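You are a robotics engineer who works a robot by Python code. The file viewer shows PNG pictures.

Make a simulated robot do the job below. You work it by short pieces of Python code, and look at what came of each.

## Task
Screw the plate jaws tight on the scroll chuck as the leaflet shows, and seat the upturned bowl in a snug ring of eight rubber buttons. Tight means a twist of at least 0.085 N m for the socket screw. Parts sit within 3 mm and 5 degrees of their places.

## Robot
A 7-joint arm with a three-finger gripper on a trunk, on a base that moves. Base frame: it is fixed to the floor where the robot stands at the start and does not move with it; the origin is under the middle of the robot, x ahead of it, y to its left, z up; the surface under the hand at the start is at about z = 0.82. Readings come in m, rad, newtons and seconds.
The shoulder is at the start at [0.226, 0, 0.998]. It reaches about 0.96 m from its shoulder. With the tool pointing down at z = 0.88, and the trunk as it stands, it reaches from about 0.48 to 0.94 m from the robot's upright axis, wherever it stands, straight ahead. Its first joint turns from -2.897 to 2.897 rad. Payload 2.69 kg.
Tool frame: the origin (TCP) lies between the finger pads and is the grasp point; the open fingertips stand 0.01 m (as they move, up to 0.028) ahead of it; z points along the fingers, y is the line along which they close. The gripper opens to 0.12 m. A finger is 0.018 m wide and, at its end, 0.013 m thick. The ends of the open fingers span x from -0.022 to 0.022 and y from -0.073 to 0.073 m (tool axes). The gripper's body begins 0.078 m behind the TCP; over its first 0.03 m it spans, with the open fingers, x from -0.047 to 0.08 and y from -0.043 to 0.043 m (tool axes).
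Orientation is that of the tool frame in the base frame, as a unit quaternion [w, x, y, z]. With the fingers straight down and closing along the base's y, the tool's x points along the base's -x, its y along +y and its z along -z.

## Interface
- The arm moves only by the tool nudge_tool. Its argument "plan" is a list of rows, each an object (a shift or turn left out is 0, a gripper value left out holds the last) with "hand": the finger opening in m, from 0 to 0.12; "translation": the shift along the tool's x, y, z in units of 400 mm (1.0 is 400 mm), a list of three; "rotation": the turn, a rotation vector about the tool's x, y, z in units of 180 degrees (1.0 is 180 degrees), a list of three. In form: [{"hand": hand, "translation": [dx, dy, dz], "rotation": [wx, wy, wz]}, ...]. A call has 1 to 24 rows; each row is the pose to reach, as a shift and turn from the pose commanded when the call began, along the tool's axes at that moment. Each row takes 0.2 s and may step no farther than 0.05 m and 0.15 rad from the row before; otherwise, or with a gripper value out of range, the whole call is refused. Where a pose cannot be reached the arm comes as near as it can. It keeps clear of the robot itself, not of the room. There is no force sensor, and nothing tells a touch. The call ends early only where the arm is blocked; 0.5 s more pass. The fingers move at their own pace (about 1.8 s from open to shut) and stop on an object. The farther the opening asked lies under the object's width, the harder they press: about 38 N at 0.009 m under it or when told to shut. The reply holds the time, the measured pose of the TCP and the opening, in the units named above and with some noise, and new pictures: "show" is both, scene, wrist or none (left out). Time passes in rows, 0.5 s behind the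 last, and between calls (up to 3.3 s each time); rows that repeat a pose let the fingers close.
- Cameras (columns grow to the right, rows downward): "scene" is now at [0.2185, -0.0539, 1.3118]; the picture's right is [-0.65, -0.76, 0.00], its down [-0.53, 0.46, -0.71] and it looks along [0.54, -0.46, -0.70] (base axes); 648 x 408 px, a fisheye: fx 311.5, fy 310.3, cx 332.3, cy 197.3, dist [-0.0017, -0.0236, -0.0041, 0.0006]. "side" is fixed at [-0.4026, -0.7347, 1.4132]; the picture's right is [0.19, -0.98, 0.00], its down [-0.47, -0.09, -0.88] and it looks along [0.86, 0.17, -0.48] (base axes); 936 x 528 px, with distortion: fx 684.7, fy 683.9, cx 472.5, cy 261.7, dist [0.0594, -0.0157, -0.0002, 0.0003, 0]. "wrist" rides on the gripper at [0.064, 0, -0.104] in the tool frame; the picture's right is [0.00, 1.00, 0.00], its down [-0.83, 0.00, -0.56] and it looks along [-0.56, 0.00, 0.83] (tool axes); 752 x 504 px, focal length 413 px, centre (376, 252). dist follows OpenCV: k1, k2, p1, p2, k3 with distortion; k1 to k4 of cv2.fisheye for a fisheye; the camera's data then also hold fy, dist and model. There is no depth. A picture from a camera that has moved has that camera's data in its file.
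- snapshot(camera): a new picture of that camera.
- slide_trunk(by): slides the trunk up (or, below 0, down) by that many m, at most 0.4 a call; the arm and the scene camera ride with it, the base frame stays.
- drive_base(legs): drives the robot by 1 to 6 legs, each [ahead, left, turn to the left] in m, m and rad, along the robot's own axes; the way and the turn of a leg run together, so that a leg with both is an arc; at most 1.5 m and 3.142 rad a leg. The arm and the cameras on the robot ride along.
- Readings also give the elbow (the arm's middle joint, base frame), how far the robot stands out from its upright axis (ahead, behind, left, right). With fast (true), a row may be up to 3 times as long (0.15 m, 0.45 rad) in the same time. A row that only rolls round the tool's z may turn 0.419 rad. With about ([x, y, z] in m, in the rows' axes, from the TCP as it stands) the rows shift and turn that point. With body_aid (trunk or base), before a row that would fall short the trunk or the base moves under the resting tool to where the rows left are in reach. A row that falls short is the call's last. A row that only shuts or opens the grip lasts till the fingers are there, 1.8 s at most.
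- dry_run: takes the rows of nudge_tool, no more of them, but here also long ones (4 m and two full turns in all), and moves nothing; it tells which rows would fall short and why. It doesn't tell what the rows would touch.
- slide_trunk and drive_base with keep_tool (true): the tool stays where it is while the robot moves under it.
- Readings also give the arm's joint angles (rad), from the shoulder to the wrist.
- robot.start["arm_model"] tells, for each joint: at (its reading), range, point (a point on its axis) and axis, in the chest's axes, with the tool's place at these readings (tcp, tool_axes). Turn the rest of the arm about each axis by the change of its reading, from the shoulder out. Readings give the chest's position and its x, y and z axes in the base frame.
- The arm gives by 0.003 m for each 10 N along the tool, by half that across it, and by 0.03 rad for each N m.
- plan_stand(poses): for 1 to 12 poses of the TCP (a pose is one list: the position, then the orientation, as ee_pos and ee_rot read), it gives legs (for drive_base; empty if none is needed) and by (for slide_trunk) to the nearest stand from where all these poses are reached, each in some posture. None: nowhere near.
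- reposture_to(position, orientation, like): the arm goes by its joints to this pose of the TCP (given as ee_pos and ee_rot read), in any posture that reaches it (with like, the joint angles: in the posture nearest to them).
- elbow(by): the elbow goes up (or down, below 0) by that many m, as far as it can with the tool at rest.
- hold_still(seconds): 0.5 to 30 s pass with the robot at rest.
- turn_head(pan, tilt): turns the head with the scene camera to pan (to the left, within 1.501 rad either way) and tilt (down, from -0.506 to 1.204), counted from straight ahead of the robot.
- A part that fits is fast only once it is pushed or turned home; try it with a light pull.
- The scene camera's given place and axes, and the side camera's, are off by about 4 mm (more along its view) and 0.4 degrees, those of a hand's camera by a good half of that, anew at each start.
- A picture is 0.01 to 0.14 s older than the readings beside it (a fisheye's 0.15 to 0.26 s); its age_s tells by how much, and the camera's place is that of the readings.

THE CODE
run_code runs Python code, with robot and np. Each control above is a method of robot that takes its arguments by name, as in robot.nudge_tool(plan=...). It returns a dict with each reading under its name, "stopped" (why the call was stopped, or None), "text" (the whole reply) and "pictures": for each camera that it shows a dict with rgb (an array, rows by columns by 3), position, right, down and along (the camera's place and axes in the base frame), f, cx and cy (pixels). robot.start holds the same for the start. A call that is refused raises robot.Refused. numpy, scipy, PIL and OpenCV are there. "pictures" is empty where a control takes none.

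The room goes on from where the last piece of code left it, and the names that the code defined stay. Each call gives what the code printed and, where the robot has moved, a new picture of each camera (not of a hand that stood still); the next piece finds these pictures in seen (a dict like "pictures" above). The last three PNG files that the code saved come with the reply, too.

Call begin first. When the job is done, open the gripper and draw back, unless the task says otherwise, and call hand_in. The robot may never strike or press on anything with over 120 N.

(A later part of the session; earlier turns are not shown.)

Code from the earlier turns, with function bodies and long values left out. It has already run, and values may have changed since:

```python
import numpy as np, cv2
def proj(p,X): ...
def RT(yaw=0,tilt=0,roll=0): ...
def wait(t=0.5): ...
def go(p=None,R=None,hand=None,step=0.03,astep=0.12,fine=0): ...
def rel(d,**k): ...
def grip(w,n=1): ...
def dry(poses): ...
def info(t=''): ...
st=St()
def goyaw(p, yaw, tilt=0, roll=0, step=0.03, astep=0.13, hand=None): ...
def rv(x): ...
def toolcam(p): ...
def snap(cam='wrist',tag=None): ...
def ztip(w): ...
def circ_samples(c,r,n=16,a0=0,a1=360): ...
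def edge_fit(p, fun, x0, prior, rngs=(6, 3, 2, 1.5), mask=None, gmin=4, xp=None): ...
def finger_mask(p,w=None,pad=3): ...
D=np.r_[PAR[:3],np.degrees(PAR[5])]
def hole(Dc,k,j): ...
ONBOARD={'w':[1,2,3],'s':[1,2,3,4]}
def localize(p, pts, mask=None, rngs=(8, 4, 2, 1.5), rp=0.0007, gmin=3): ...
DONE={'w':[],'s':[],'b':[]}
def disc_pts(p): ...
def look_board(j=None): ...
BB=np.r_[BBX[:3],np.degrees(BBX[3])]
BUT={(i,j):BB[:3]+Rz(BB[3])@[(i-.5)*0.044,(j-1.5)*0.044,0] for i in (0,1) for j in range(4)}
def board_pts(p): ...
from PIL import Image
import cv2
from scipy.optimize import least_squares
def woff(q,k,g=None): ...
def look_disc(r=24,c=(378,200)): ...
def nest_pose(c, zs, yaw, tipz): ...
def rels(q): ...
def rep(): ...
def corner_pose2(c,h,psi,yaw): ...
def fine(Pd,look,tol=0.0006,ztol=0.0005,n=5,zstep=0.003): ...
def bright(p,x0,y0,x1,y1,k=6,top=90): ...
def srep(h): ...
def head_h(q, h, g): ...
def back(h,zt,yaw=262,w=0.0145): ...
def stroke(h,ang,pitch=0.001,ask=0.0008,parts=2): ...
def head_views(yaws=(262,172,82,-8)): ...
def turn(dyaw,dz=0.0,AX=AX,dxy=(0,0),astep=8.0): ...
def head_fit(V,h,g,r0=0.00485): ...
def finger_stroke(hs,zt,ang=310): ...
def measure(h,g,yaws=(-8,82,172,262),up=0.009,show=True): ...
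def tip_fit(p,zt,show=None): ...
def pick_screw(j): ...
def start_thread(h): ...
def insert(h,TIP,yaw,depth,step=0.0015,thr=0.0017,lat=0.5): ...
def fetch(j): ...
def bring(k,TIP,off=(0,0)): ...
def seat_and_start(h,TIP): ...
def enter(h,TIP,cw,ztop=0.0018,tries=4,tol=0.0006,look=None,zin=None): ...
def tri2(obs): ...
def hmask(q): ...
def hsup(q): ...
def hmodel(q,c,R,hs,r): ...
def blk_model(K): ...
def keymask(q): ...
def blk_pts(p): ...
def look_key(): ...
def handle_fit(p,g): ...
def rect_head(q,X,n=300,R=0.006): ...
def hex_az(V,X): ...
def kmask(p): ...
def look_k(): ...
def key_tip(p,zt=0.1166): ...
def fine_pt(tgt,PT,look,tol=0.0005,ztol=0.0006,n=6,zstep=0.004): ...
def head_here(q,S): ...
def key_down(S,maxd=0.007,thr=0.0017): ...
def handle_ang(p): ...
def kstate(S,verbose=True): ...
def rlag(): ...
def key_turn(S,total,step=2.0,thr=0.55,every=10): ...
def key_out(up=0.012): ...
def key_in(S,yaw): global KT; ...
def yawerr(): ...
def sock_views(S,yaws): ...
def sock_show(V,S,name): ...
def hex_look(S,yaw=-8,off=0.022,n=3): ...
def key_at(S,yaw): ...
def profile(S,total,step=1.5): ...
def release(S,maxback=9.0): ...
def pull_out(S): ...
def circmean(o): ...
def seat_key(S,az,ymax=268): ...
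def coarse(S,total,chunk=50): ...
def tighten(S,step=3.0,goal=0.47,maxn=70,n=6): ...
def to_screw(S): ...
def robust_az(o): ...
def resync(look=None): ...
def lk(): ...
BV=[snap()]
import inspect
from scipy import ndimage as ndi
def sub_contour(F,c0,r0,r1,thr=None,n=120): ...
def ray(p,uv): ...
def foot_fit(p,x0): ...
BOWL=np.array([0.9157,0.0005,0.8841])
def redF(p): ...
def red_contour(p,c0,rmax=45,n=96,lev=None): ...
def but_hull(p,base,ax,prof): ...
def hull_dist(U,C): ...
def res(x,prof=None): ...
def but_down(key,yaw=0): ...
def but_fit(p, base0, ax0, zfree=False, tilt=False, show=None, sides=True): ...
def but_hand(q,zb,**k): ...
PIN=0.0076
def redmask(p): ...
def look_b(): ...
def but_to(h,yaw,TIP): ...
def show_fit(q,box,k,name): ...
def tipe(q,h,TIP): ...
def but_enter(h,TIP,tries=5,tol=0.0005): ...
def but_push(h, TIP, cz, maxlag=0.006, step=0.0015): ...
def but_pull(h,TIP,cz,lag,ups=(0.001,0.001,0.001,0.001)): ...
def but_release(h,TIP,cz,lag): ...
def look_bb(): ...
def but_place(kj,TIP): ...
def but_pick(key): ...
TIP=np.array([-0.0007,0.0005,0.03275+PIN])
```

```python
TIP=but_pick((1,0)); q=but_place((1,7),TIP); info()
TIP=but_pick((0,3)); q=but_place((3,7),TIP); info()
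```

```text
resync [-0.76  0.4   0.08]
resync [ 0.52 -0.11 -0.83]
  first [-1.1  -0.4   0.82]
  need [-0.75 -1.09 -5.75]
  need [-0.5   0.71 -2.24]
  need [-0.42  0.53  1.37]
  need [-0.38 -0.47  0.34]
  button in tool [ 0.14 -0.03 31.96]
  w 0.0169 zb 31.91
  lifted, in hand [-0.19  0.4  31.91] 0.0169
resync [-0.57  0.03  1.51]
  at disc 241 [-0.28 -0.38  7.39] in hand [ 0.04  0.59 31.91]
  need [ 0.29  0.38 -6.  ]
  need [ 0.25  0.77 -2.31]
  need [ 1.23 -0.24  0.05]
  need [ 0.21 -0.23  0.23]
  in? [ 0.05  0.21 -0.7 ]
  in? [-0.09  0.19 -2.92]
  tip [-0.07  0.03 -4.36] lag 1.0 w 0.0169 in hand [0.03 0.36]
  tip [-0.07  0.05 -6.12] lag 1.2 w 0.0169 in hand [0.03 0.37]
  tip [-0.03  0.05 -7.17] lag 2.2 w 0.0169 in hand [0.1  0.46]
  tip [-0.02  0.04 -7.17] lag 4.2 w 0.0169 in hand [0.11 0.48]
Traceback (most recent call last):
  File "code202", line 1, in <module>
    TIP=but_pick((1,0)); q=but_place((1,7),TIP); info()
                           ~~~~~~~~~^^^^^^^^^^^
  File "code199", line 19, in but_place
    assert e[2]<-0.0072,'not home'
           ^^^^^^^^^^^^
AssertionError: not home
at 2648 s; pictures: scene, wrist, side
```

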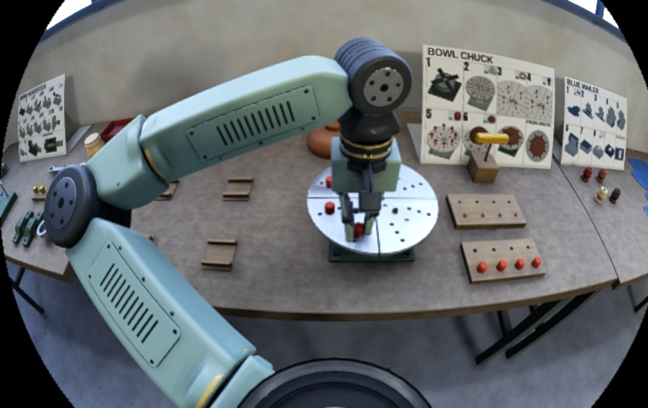

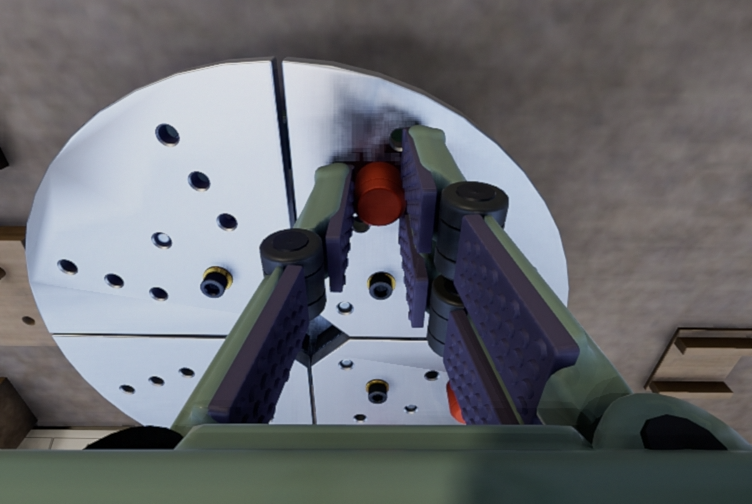

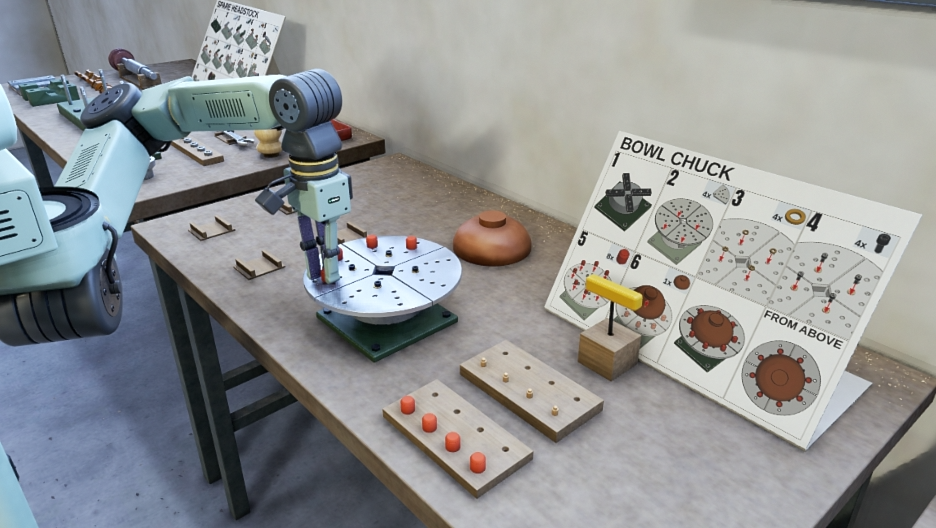

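```python
h=hole(D,1,7); cz=st.cp[2]+0.00717+0.0042
q,e,lag=but_push(h,TIP,cz,maxlag=0.0055,step=0.002)
q=but_release(h,TIP,cz,lag); DONE['b'].append((1,7))
def but_place(kj,TIP):
    h=hole(D,*kj); q=but_to(h,0,TIP); b=but_hand(q,TIP[2]-PIN)[0]; print('  at disc',q['I']['inl'],np.round(tipe(q,h,TIP)*1e3,2),'in hand',np.round(b*1e3,2))
    assert abs(b[0]-TIP[0])<0.0007
    q,cz=but_enter(h,TIP); q,e,lag=but_push(h,TIP,cz,maxlag=0.0045,step=0.002)
    assert e[2]<-0.0068,'not home'
    q=but_release(h,TIP,cz,lag); DONE['b'].append(kj); return q
TIP=but_pick((0,3)); q=but_place((3,7),TIP); info()
```

```text
tip [-0.    0.03 -7.19] lag 6.2 w 0.0169 in hand [0.11 0.49]
  before release [-0.03  0.04 -7.17]
  released: off [ 0.02 -0.08  0.  ] res 0.67
  from above: off [-0.42 -0.03  0.  ] res 0.86
resync [0.11 1.63 0.55]
resync [ 0.33 -1.8  -0.73]
  first [ 0.62 -0.25  0.36]
  need [-1.23 -1.13 -5.59]
  need [-1.43 -0.25 -1.14]
  need [-0.31 -0.09 -0.03]
  button in tool [ 0.21  0.45 32.33]
  w 0.0167 zb 31.89
  lifted, in hand [-0.09  0.31 31.89] 0.0167
resync [-0.11  0.11 -0.11]
  at disc 108 [-0.06 -0.21  7.3 ] in hand [-0.07  0.54 31.89]
  need [ 0.06  0.21 -5.91]
  need [-0.09 -0.79 -2.44]
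  need [-0.23 -0.67  0.97]
  need [-0.18 -0.67 -0.17]
  need [-0.28  0.35 -0.27]
  in? [-0.29 -0.14 -0.99]
  in? [-0.17 -0.1  -1.19]
  tip [ 0.39 -0.35 -5.37] lag -0.5 w 0.0167 in hand [0.05 0.4 ]
  tip [ 0.4  -0.34 -6.31] lag 0.5 w 0.0167 in hand [0.11 0.43]
  tip [ 0.42 -0.49 -7.67] lag 1.2 w 0.0167 in hand [0.01 0.41]
  tip [ 0.43 -0.47 -7.7 ] lag 3.1 w 0.0167 in hand [0.02 0.4 ]
  tip [ 0.68 -0.55 -7.76] lag 5.1 w 0.0167 in hand [-0.02  0.38]
  before release [ 0.66 -0.56 -7.74]
  released: off [ 0.37 -0.56 -0.  ] res 0.55
  from above: off [ 0.25 -0.38 -0.  ] res 0.54
 p [ 0.7001 -0.1037  0.9586] err(mm) [0.92 0.51 0.89] yaw 0.40 z [-0.0038 -0.0013 -1.    ] rerr [-0.07  0.22  0.4 ] w 0.031 q [-0.675  1.84   1.292  1.714  1.255  1.799  2.03 ]
at 2702 s; pictures: scene, wrist, side, a.png
```

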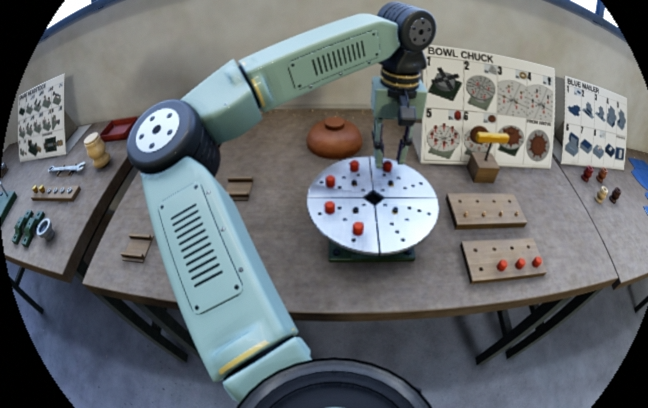

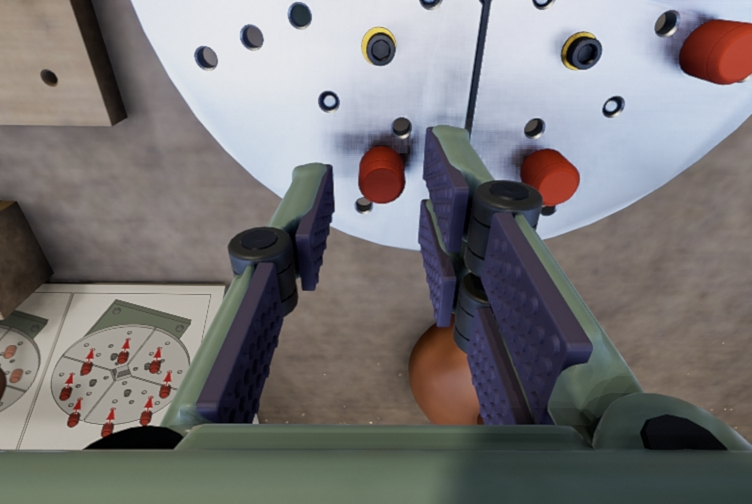

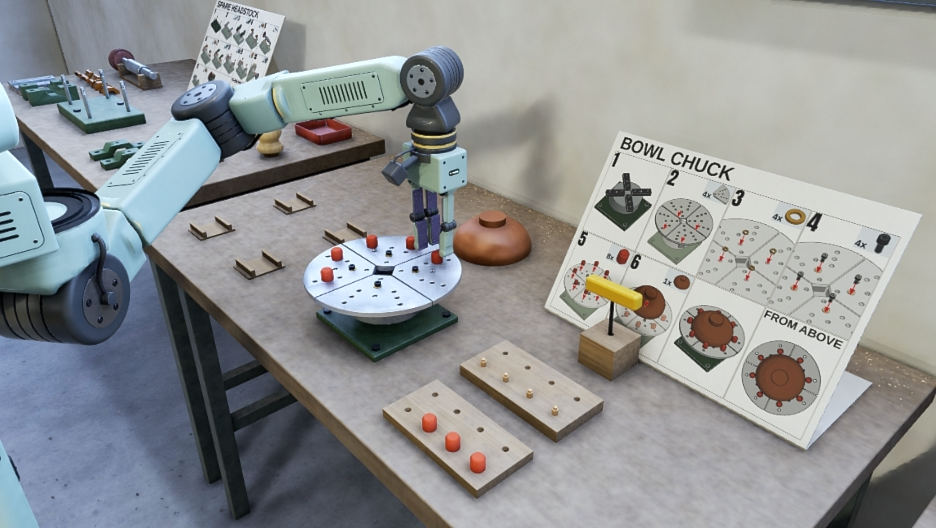

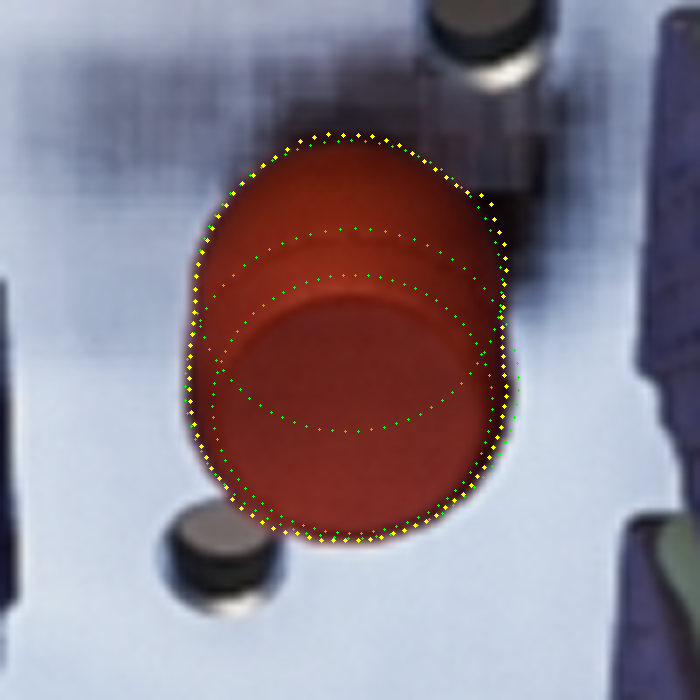

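```python
TIP=but_pick((0,2)); q=but_place((3,4),TIP); info()
TIP=but_pick((0,1)); q=but_place((2,7),TIP); info()
```

```text
resync [0.13 0.49 1.14]
resync [ 0.6  -0.6   1.01]
  first [ 0.08 -0.21  1.31]
  need [-1.35 -0.77 -3.91]
  need [ 0.67  0.63 -0.26]
  button in tool [-0.86  1.05 32.56]
  w 0.0172 zb 32.59
  lifted, in hand [-0.91  0.28 32.59] 0.0172
resync [ 0.61 -0.83 -1.25]
  at disc 187 [-0.97  0.3   6.03] in hand [-0.8   0.54 32.59]
  need [ 0.95 -0.29 -4.66]
  need [-0.1  -0.88 -1.54]
  need [-0.16  0.17  0.57]
  in? [ 0.    0.4  -1.17]
  tip [ 0.12  0.04 -4.65] lag -0.5 w 0.0172 in hand [-0.64  0.36]
  tip [ 0.14  0.11 -6.03] lag 0.1 w 0.0172 in hand [-0.51  0.34]
  tip [ 0.16  0.05 -7.4 ] lag 0.8 w 0.0172 in hand [-0.5   0.35]
  tip [ 0.18  0.07 -7.47] lag 2.7 w 0.0172 in hand [-0.49  0.35]
  tip [ 0.28  0.14 -7.65] lag 4.5 w 0.0172 in hand [-0.56  0.36]
  before release [ 0.28  0.19 -7.65]
  released: off [ 0.03  0.56 -0.  ] res 0.62
  from above: off [ 0.02  0.41 -0.  ] res 0.40
 p [ 0.6548 -0.1453  0.9605] err(mm) [1.62 3.33 0.82] yaw 0.29 z [ 0.0019  0.0006 -1.    ] rerr [ 0.04 -0.11  0.29] w 0.0295 q [-0.635  1.861  1.271  1.834  1.208  1.772  1.864]
resync [-0.47  2.13 -1.68]
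resync [-0.3   1.43  0.22]
  first [-0.41  1.07 -0.15]
  need [-0.67  1.17 -5.57]
  need [ 0.3   0.01 -0.74]
  button in tool [-0.41  0.39 33.04]
  w 0.0172 zb 33.05
  lifted, in hand [-0.64  0.34 33.05] 0.0172
resync [ 0.26 -2.28  1.18]
  at disc 201 [-0.34 -0.29  6.01] in hand [-0.59  0.47 33.05]
  need [ 0.33  0.28 -4.63]
  need [ 0.29  0.34 -0.48]
  in? [-0.88 -0.29 -0.72]
  in? [-0.55 -0.53 -1.17]
  tip [-0.37 -0.5  -3.79] lag 0.8 w 0.0172 in hand [-0.46  0.36]
  tip [-0.23 -0.51 -4.51] lag 2.1 w 0.0172 in hand [-0.42  0.37]
  tip [-0.34 -0.46 -7.03] lag 1.6 w 0.0172 in hand [-0.22  0.43]
  tip [-0.33 -0.48 -7.47] lag 3.1 w 0.0172 in hand [-0.16  0.46]
  tip [-0.35 -0.5  -7.68] lag 4.9 w 0.0172 in hand [-0.18  0.45]
  before release [-0.36 -0.47 -7.65]
  released: off [-0.5  -0.37 -0.  ] res 0.54
  from above: off [-0.46 -0.5  -0.  ] res 0.40
 p [ 0.5903 -0.1468  0.9612] err(mm) [1.2  0.78 0.6 ] yaw 0.29 z [ 0.0025 -0.0013 -1.    ] rerr [-0.07 -0.15  0.29] w 0.0294 q [-0.686  1.861  1.19   2.023  1.138  1.766  1.709]
at 2790 s; pictures: scene, wrist, side, a.png
```

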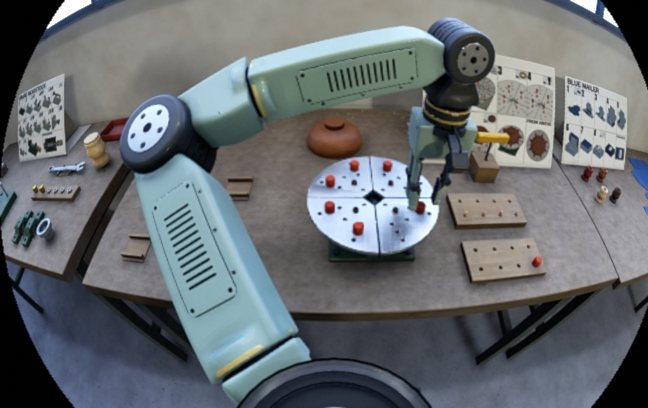

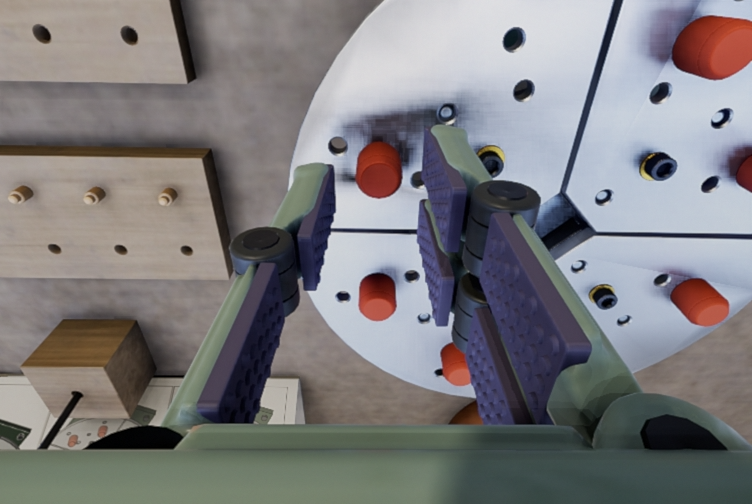

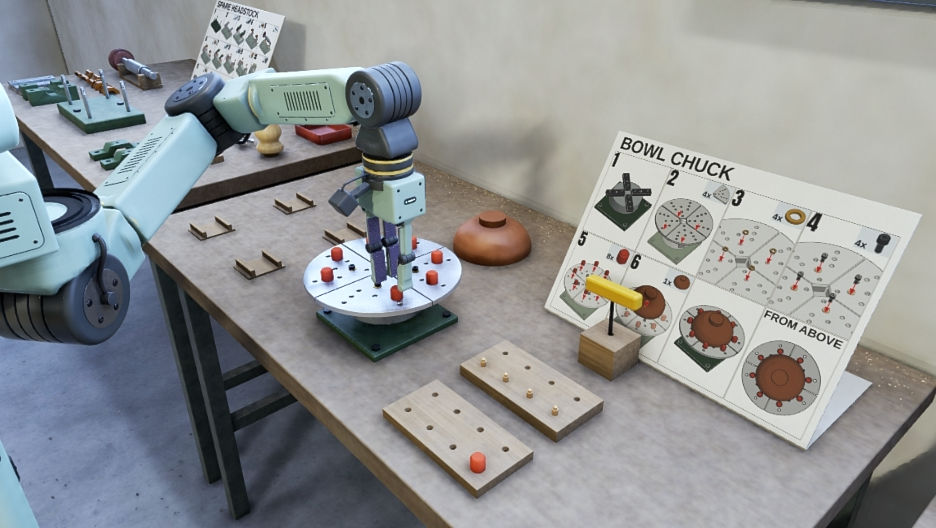

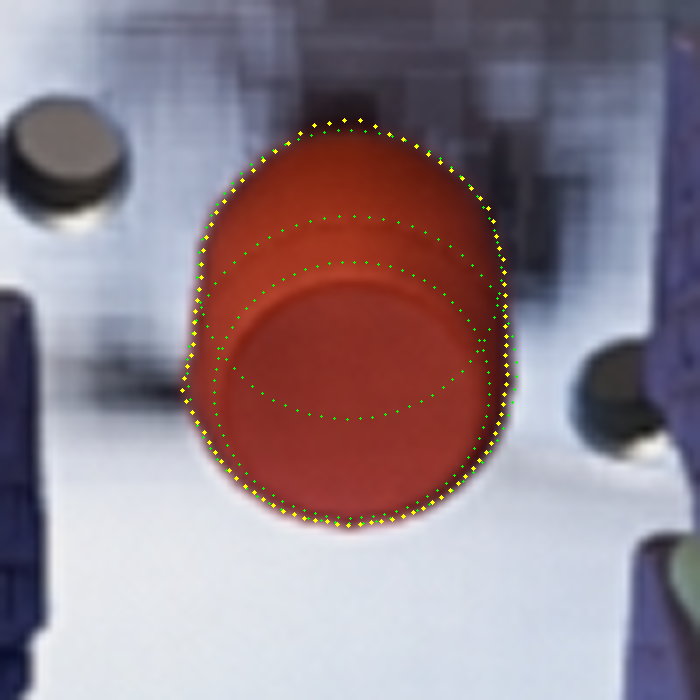

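```python
TIP=but_pick((0,0)); q=but_place((2,4),TIP); info()
go(np.r_[st.cp[:2],1.0],step=0.02,hand=0.12)
goyaw([0.60,-0.07,1.06],0,step=0.02); q=look_b(); print(q['I']['inl'],q['I']['med'])
for kj in DONE['b']:
    h=hole(D,*kj)
    try:
        b,a,m,n=but_fit(q,h.copy(),np.array([0,0,1.])); print(kj,np.round((b-h)*1e3,2),'%.2f'%m,n)
    except Exception as ex: print(kj,ex)
```

```text
resync [1.47 1.45 0.21]
resync [-1.84 -0.88  0.93]
  first [-0.29 -0.16  1.28]
  need [-1.52 -0.23 -4.31]
  need [-0.71 -0.35 -0.26]
  need [ 0.31 -0.35  0.75]
  button in tool [-0.4  -0.03 31.55]
  w 0.0173 zb 31.65
  lifted, in hand [-0.53  0.42 31.65] 0.0173
resync [-0.58  1.18 -1.43]
  at disc 193 [ 0.46 -1.32  6.76] in hand [-0.41  0.51 31.65]
  need [-0.49  1.29 -5.4 ]
  need [ 0.57  1.48 -0.91]
  need [ 0.49  0.09 -0.84]
  need [ 0.48  0.1  -0.84]
  need [-0.59 -0.56  0.16]
  need [0.43 0.14 0.34]
  in? [-0.37 -0.18 -2.78]
  tip [-0.   -0.05 -4.14] lag -0.2 w 0.017 in hand [-0.28  0.48]
  tip [-0.04  0.01 -5.91] lag 0.0 w 0.017 in hand [-0.27  0.48]
  tip [ 0.1   0.23 -7.86] lag 0.1 w 0.017 in hand [-0.11  0.48]
  tip [ 0.04  0.2  -7.8 ] lag 2.1 w 0.017 in hand [-0.16  0.47]
  tip [ 0.04  0.15 -7.83] lag 4.1 w 0.017 in hand [-0.11  0.48]
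  tip [ 0.04  0.12 -7.86] lag 6.1 w 0.017 in hand [-0.19  0.48]
  before release [-0.05 -0.07 -7.72]
  released: off [-0.26  0.02 -0.  ] res 0.58
  from above: off [-0.39  0.08  0.  ] res 0.39
 p [ 0.546  -0.1007  0.9577] err(mm) [ 1.88  0.05 -0.59] yaw 0.29 z [ 0.0019  0.0006 -1.    ] rerr [ 0.04 -0.11  0.29] w 0.0299 q [-0.866  1.864  1.119  2.201  1.065  1.738  1.698]
614 0.26394286139043033
(0, 4) [ 0.83  0.6  -0.  ] 0.61 96
(0, 7) [ 0.66  0.83 -0.  ] 0.42 96
(1, 4) [-0.51  0.29 -0.  ] 0.52 96
numpy/_core/fromnumeric.py:3860: RuntimeWarning: Mean of empty slice.
  return _methods._mean(a, axis=axis, dtype=dtype,
numpy/_core/_methods.py:144: RuntimeWarning: invalid value encountered in scalar divide
  ret = ret.dtype.type(ret / rcount)
(1, 7) too many indices for array: array is 1-dimensional, but 2 were indexed
(3, 7) [ 1.42 -0.93 -0.  ] 0.68 96
(3, 4) [ 0.06  0.07 -0.  ] 0.69 96
(2, 7) [-0.05 -0.82 -0.  ] 0.69 96
(2, 4) too many indices for array: array is 1-dimensional, but 2 were indexed
at 2842 s; pictures: scene, wrist, side, a.png
```

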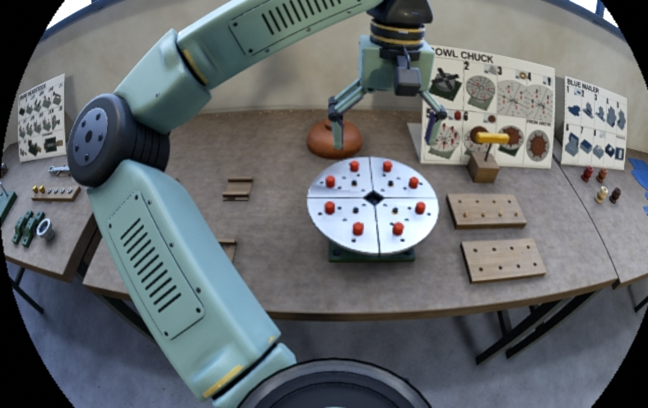

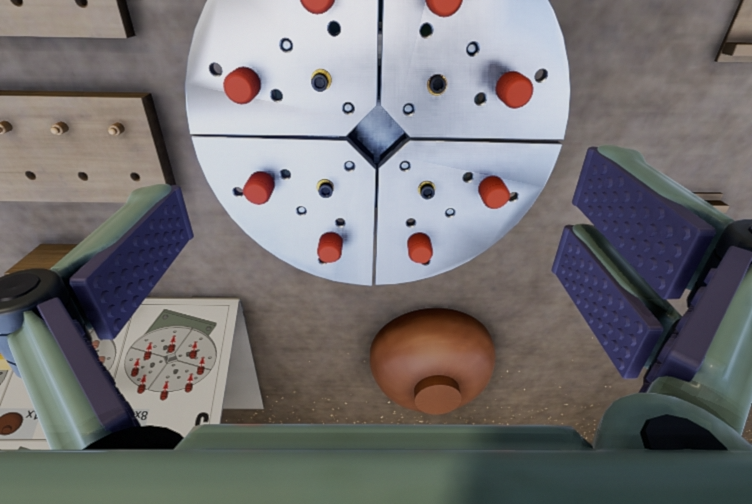

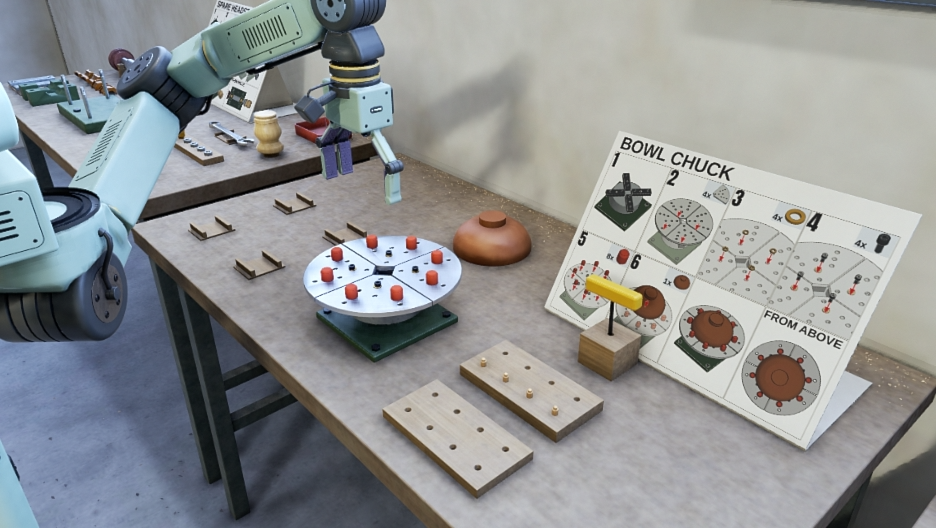

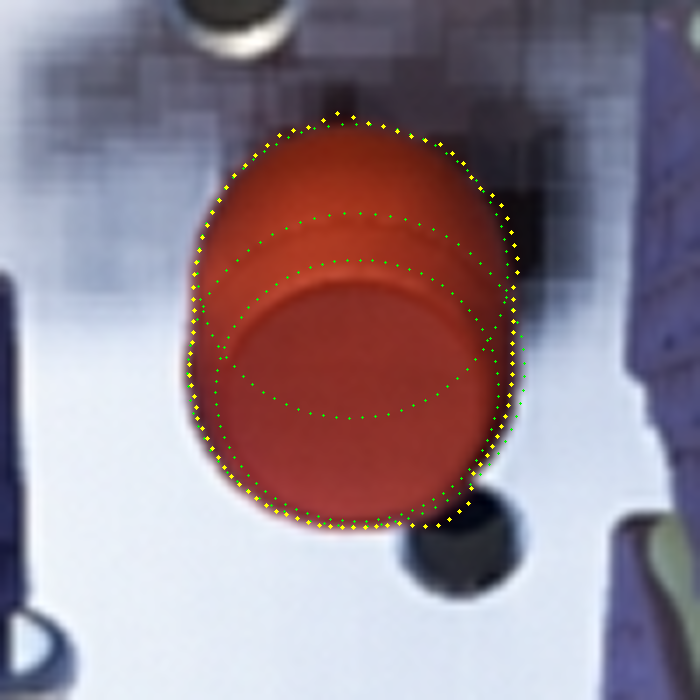

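```python
for p in BV:
    x,I=foot_fit(p,[BOWL[0],BOWL[1],BOWL[2],0.025]); c=x[:3]; r=x[3]
    d=p['position'][:2]-c[:2]; d/=np.linalg.norm(d)
    zs=np.arange(c[2]+0.002,c[2]-0.025,-0.0002); U=proj(p,np.c_[np.tile(c[:2]+d*r,(len(zs),1)),zs])
    v=ndi.map_coordinates(p['rgb'][...,0].astype(float),[U[:,1],U[:,0]],order=1); g=np.gradient(ndi.gaussian_filter1d(v,2))
    i=np.argmax(g[25:])+25; print('foot height %.1f'%((c[2]-zs[i])*1e3), np.round(v[::6]))
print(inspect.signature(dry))
R=RT(30)
print(dry([(np.array([0.80,-0.02,1.03]),R),(np.array([0.89,0.0,0.98]),R),(np.array([0.9157,0.0005,0.95]),R),(np.array([0.9157,0.0005,0.90]),R),(np.array([0.9157,0.0005,0.93]),R),(np.array([0.87,-0.01,1.02]),R),(np.array([0.80,-0.03,1.04]),R),(np.array([0.622,-0.07,1.04]),R),(np.array([0.622,-0.07,0.985]),R)]))
```

```text
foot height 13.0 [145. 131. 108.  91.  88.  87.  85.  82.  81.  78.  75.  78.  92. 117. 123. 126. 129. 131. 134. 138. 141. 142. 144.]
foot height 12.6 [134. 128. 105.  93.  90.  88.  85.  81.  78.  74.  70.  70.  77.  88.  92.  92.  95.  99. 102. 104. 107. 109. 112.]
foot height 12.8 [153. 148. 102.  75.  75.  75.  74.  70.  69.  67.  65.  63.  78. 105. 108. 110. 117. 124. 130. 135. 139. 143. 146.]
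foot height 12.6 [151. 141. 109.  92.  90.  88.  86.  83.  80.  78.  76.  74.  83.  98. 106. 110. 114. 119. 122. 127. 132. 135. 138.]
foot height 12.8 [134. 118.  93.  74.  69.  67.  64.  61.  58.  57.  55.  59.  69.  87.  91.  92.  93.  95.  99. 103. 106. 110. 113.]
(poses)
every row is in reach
at 2842 s; pictures: scene, wrist, side
```

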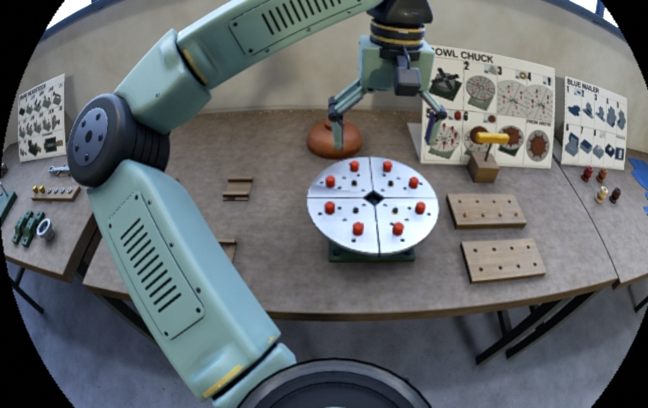

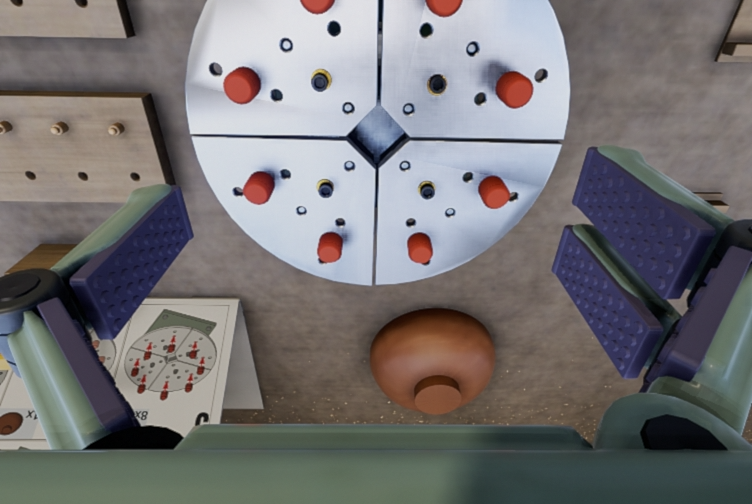

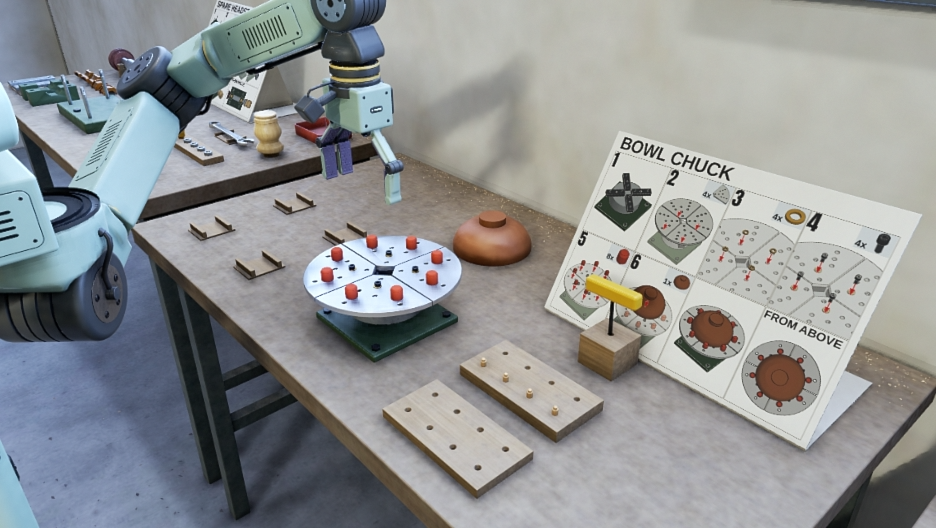

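```python
print([(w,round(ztip(w)*1e3,1)) for w in (0.017,0.037,0.05,0.06,0.07)])
def foot_tool(p,c0,show=None,tilt=False):
    t=toolcam(p); mask=finger_mask(p)
    def fun(x):
        X,T=circ_samples(np.zeros(3),0.02515,n=72); Rr=rv(np.r_[x[3:5],0]); return t,X@Rr.T+x[:3],T@Rr.T
    x,I=edge_fit(t,fun,np.r_[c0,0,0],[0.01,0.01,0.01]+[0.05 if tilt else 1e-5]*2,rngs=(8,4,2,1.5),gmin=1.5,mask=mask)
    if show:
        _,X,_=fun(x); U=proj(t,X); c=U.mean(0).astype(int); x0,y0=c[0]-110,max(c[1]-100,0); k=4
        im=cv2.resize(p['rgb'][y0:y0+200,x0:x0+220],None,fx=k,fy=k,interpolation=cv2.INTER_CUBIC)
        for u in U: cv2.circle(im,(int((u[0]-x0+.5)*k),int((u[1]-y0+.5)*k)),1,(0,255,0),-1)
        Image.fromarray(im).save(show)
    return x,I
goyaw([0.80,-0.02,1.03],30,step=0.03,hand=0.070)
go([0.89,0.0,0.98],step=0.02); go([0.9157,0.0005,0.94],step=0.01); wait(); resync(); info()
p=snap(); x,I=foot_tool(p,p['TR'].T@(BOWL-p['TP']),show='a.png'); print(np.round(x*1e3,2),I['inl'],I['med'], p['TP']+p['TR']@x[:3])
```

```text
[(0.017, np.float64(27.1)), (0.037, np.float64(28.0)), (0.05, np.float64(27.6)), (0.06, np.float64(26.8)), (0.07, np.float64(25.5))]
resync [ 1.54 -1.03  1.57]
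 p [ 0.9172 -0.0005  0.9415] err(mm) [ 0.    0.   -0.07] yaw 30.13 z [ 0.  0. -1.] rerr [0.   0.   0.13] w 0.0698 q [-0.253  1.826  1.539  0.508  1.471  1.81   2.351]
[-0.32  0.58 57.75  0.   -0.  ] 72 0.08610968651278075 [ 0.9157 -0.0007  0.8836]
at 2850 s; pictures: scene, wrist, side, a.png
```

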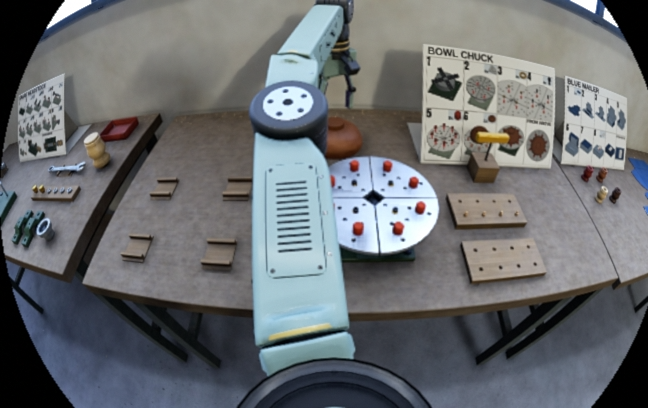

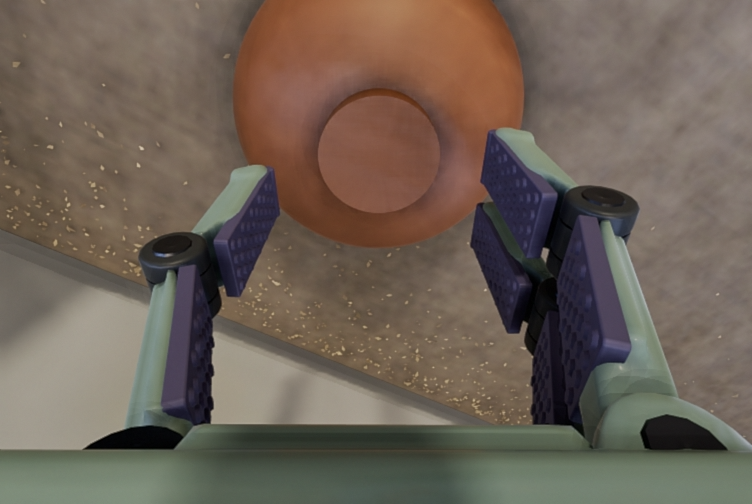

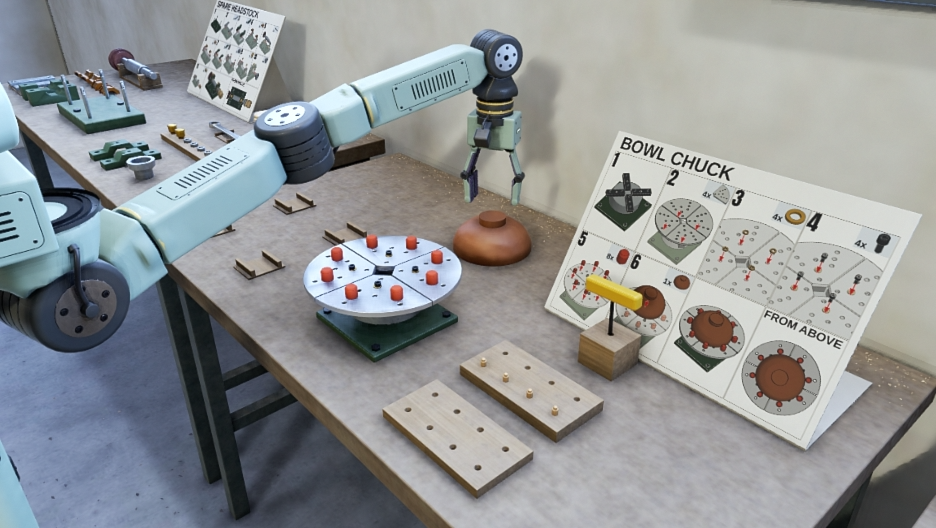

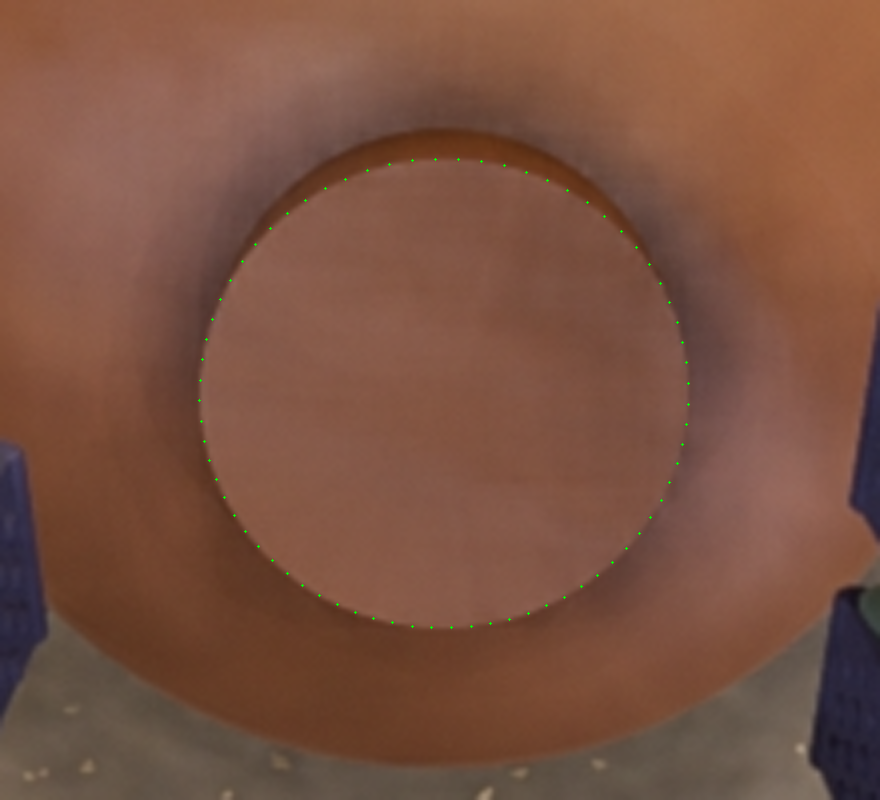

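```python
FT=x[:3].copy(); goal=np.array([0,0.0002,0.0188])
for it in range(9):
    d=FT-goal
    if abs(d[:2]).max()<0.0007 and abs(d[2])<0.0007: break
    m=np.where(abs(d)>0.0005,d*np.where(abs(d)>0.0015,1,0.7),0); m[2]=min(m[2],0.016 if d[2]>0.02 else 0.005)
    rel(st.cR@m,step=0.004); wait(); p=snap(); x,I=foot_tool(p,FT-m,show='a.png'); FT=x[:3].copy(); print(np.round(FT*1e3,2),I['inl'],'%.2f'%I['med'],np.round(p['TP']+p['TR']@FT,4))
info()
```

```text
[ 0.73  0.29 40.67] 72 0.08 [0.9165 0.0007 0.8834]
[ 0.49 -1.06 25.04] 72 0.07 [ 0.9161 -0.0008  0.8842]
[ 0.72  0.83 19.03] 68 0.06 [0.9147 0.0008 0.8845]
[-0.19  0.35 19.08] 71 0.07 [ 0.9159 -0.0002  0.8847]
 p [0.9171 0.0005 0.9037] err(mm) [ 0.52  1.91 -0.87] yaw 30.13 z [ 0.  0. -1.] rerr [0.   0.   0.13] w 0.0698 q [-0.316  1.773  1.539  0.639  1.473  1.752  2.288]
at 2856 s; pictures: scene, wrist, side, a.png
```

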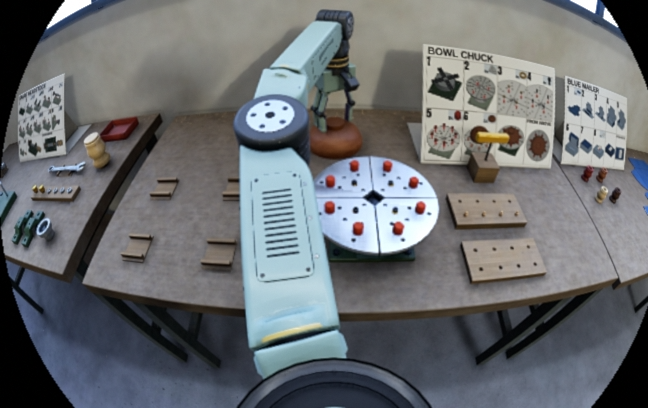

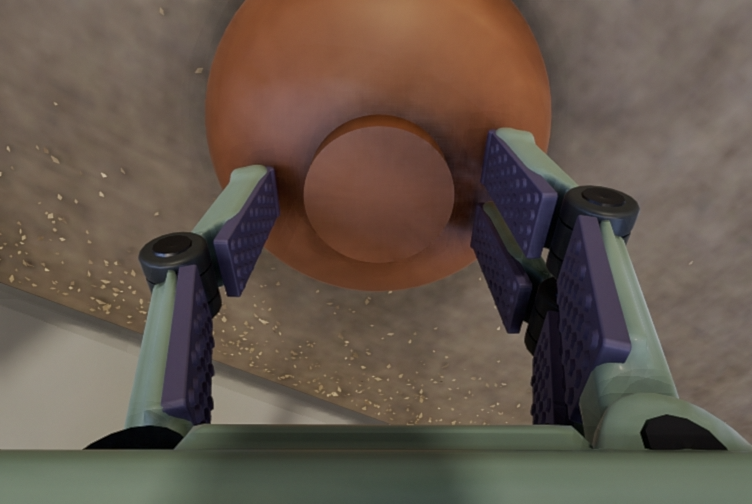

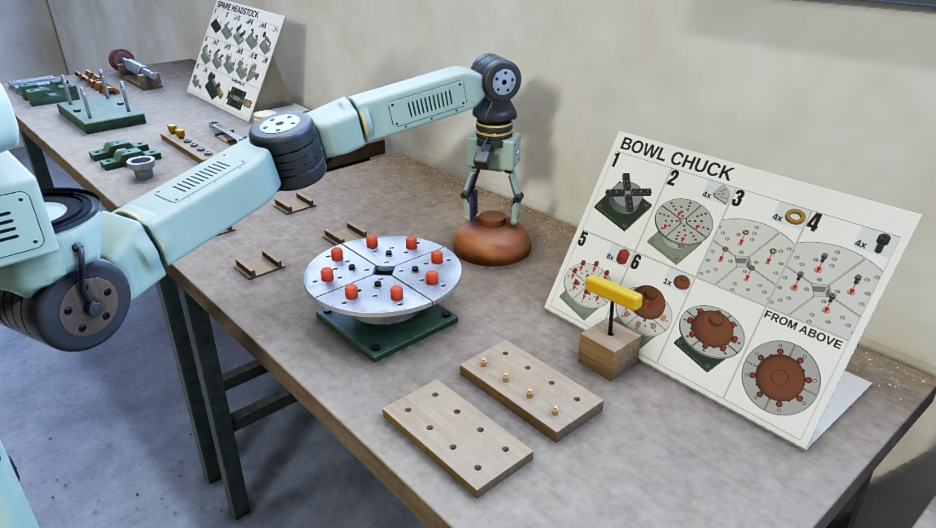

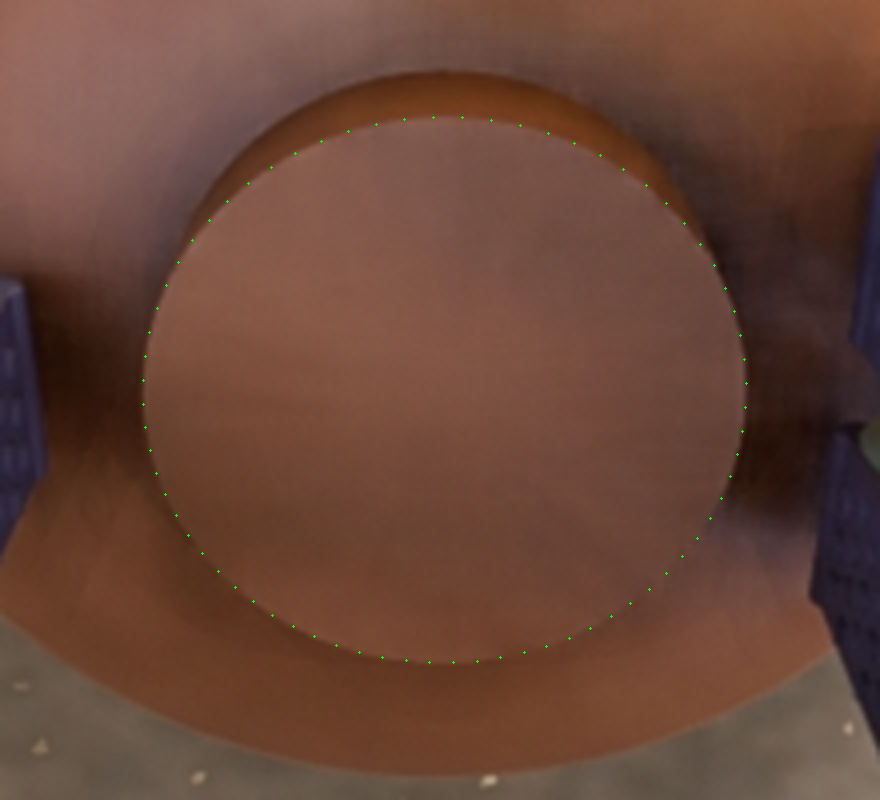

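```python
def bowl_outline(p,c=(378,112),r0=150,r1=195):
    F=ndi.gaussian_filter(redF(p),0.7); m=finger_mask(p,pad=6); out=[]
    for a in np.radians(np.arange(0,360,2.)):
        rs=np.arange(r0,r1,0.25); xs=c[0]+rs*np.cos(a); ys=c[1]+rs*np.sin(a)
        v=ndi.map_coordinates(F,[ys,xs],order=1,mode='nearest'); g=-np.gradient(ndi.gaussian_filter1d(v,3)); i=np.argmax(g)
        ok=ys[i]>3 and not m[int(ys[i]),int(xs[i])] and 8<i<len(rs)-8 and v[max(i-12,0)]>0.15 and g[i]>0.004
        out.append(rs[i] if ok else np.nan)
    return np.array(out)
p_open=p; O0=bowl_outline(p); FT0=FT.copy()
def bowl_shift(p):
    O=bowl_outline(p); a=np.radians(np.arange(0,360,2.)); k=~np.isnan(O-O0)
    f=least_squares(lambda x:(x[0]*np.cos(a)+x[1]*np.sin(a)+x[2]-(O-O0))[k],np.zeros(3),loss='soft_l1',f_scale=0.3); return np.round(f.x,2),k.sum()
grip(0.038); wait(); p=snap(); x,I=foot_tool(p,FT); print('w',st.w,np.round(x*1e3,2),I['inl'],bowl_shift(p))
for dz in (0.002,0.003,0.005):
    rel([0,0,dz],step=0.001); wait(); p=snap(); x,I=foot_tool(p,FT,show='a.png'); print('w',st.w,np.round(x*1e3,2),I['inl'],bowl_shift(p)); info()
```

```text
w 0.0494 [-0.15  0.16 19.1   0.   -0.  ] 42 (array([-0.42, -0.05, -0.05]), np.int64(74))
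w 0.0494 [-0.13  0.16 19.03  0.   -0.  ] 41 (array([-0.42, -0.06,  0.01]), np.int64(74))
 p [ 0.9179 -0.0004  0.9046] err(mm) [ 1.32  1.01 -1.97] yaw 30.13 z [ 0.  0. -1.] rerr [0.   0.   0.13] w 0.0494 q [-0.314  1.775  1.539  0.634  1.473  1.754  2.29 ]
w 0.0494 [-0.13  0.17 19.01  0.   -0.  ] 43 (array([-0.4 , -0.08, -0.04]), np.int64(74))
 p [ 0.9165 -0.0001  0.9086] err(mm) [-0.06  1.35 -0.97] yaw 30.13 z [ 0.  0. -1.] rerr [0.   0.   0.13] w 0.0494 q [-0.311  1.78   1.539  0.627  1.471  1.761  2.293]
w 0.0494 [-0.13  0.17 19.02  0.   -0.  ] 46 (array([-0.43, -0.06, -0.04]), np.int64(74))
 p [0.917  0.0005 0.9137] err(mm) [ 0.38  1.93 -0.87] yaw 30.13 z [ 0.  0. -1.] rerr [0.   0.   0.13] w 0.0494 q [-0.302  1.787  1.539  0.609  1.471  1.768  2.302]
at 2862 s; pictures: scene, wrist, side, a.png
```

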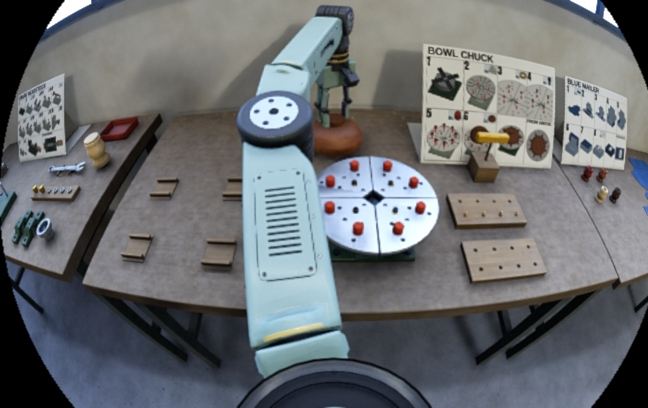

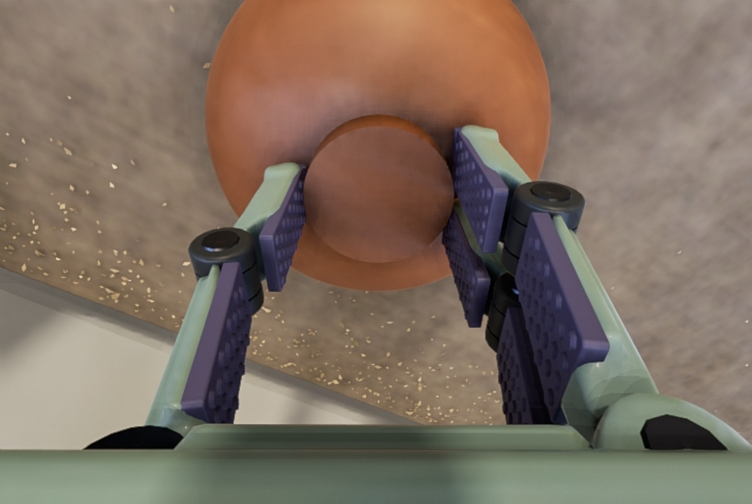

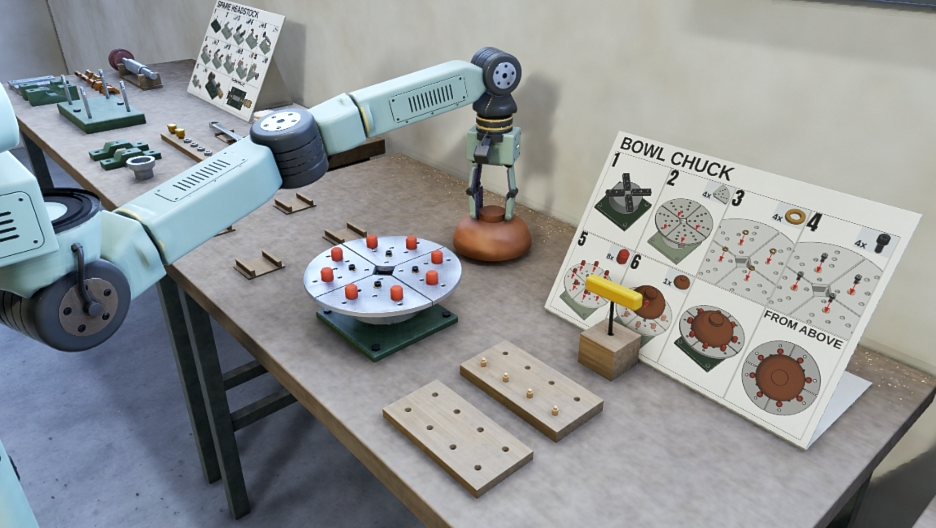

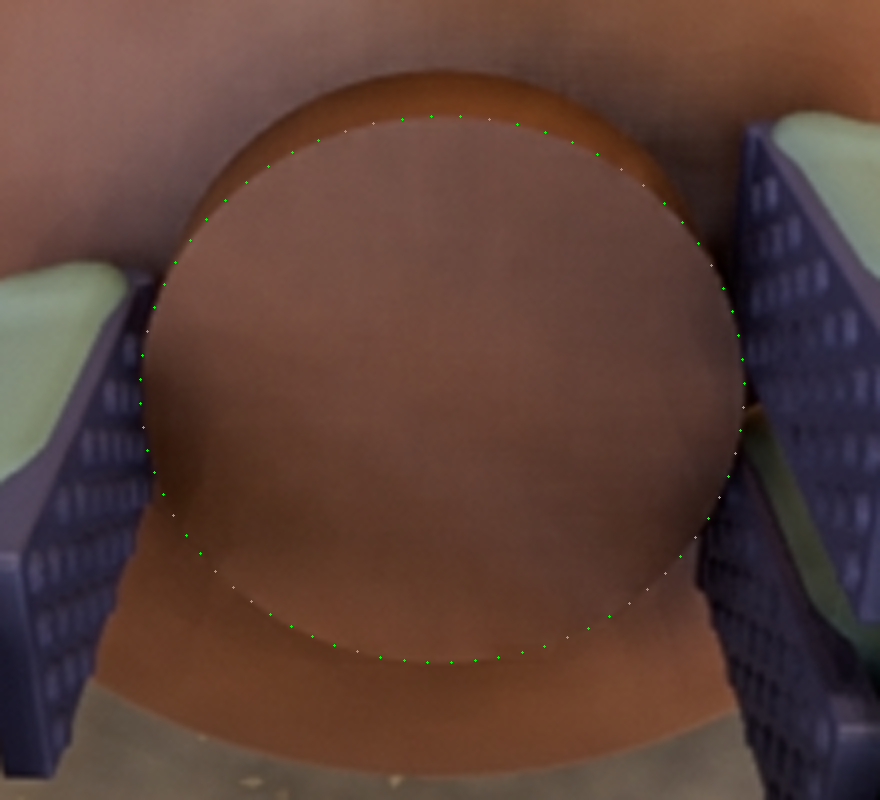

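```python
FT=x[:3].copy(); RIM=FT+p_open['TR'].T@np.array([0,0,-0.0641]); print(RIM*1e3)
go([0.912,0.0,0.945],step=0.008); go([0.87,-0.01,1.02],step=0.012); go([0.83,-0.02,1.04],step=0.012); wait(); info()
p=snap(); print(bowl_shift(p),foot_tool(p,FT)[0]*1e3)
go([D[0],D[1],1.04],step=0.015); wait(); info()
def bowlmask(p):
    m=ndi.binary_opening(ndi.gaussian_filter(redF(p),1)>0.13,iterations=2)
    yy,xx=np.mgrid[:504,:752]; m|=np.hypot(xx-378,yy-112)<176
    return ndi.binary_dilation(m,iterations=5)
def look_w():
    wait(); p=snap(); q=localize(p,disc_pts,bowlmask(p)); return q
q=look_w(); print(q['I']['inl'],q['I']['med'],q['e'],q['I']['sd'],(q['TP']+q['TR']@RIM-D[:3])*1e3, bowl_shift(q))
show_fit(q,(60,0,700,400),2,'a.png')
```

```text
[-0.2208  0.1981 83.1201]
 p [ 0.8298 -0.0195  1.0366] err(mm) [-0.25  0.47 -3.4 ] yaw 30.13 z [ 0.  0. -1.] rerr [0.   0.   0.13] w 0.0494 q [-0.506  1.962  1.391  1.007  1.318  1.923  2.04 ]
(array([-0.53,  0.14, -0.29]), np.int64(74)) [-0.1324  0.1582 19.0392  0.     -0.    ]
 p [ 0.6223 -0.0696  1.0394] err(mm) [ 0.27  0.17 -0.6 ] yaw 30.13 z [ 0.  0. -1.] rerr [0.   0.   0.13] w 0.0494 q [-0.874  1.995  1.115  1.854  1.014  1.845  1.464]
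66 0.35596277335832216 [-0.0001 -0.0002 -0.0002 -0.0002  0.0003  0.0005] [0.0002 0.0002 0.0001 0.0007 0.0007 0.0007] [-2.5153 -0.4449 48.5344] (array([-0.67,  0.74, -0.66]), np.int64(59))
at 2872 s; pictures: scene, wrist, side, a.png
```

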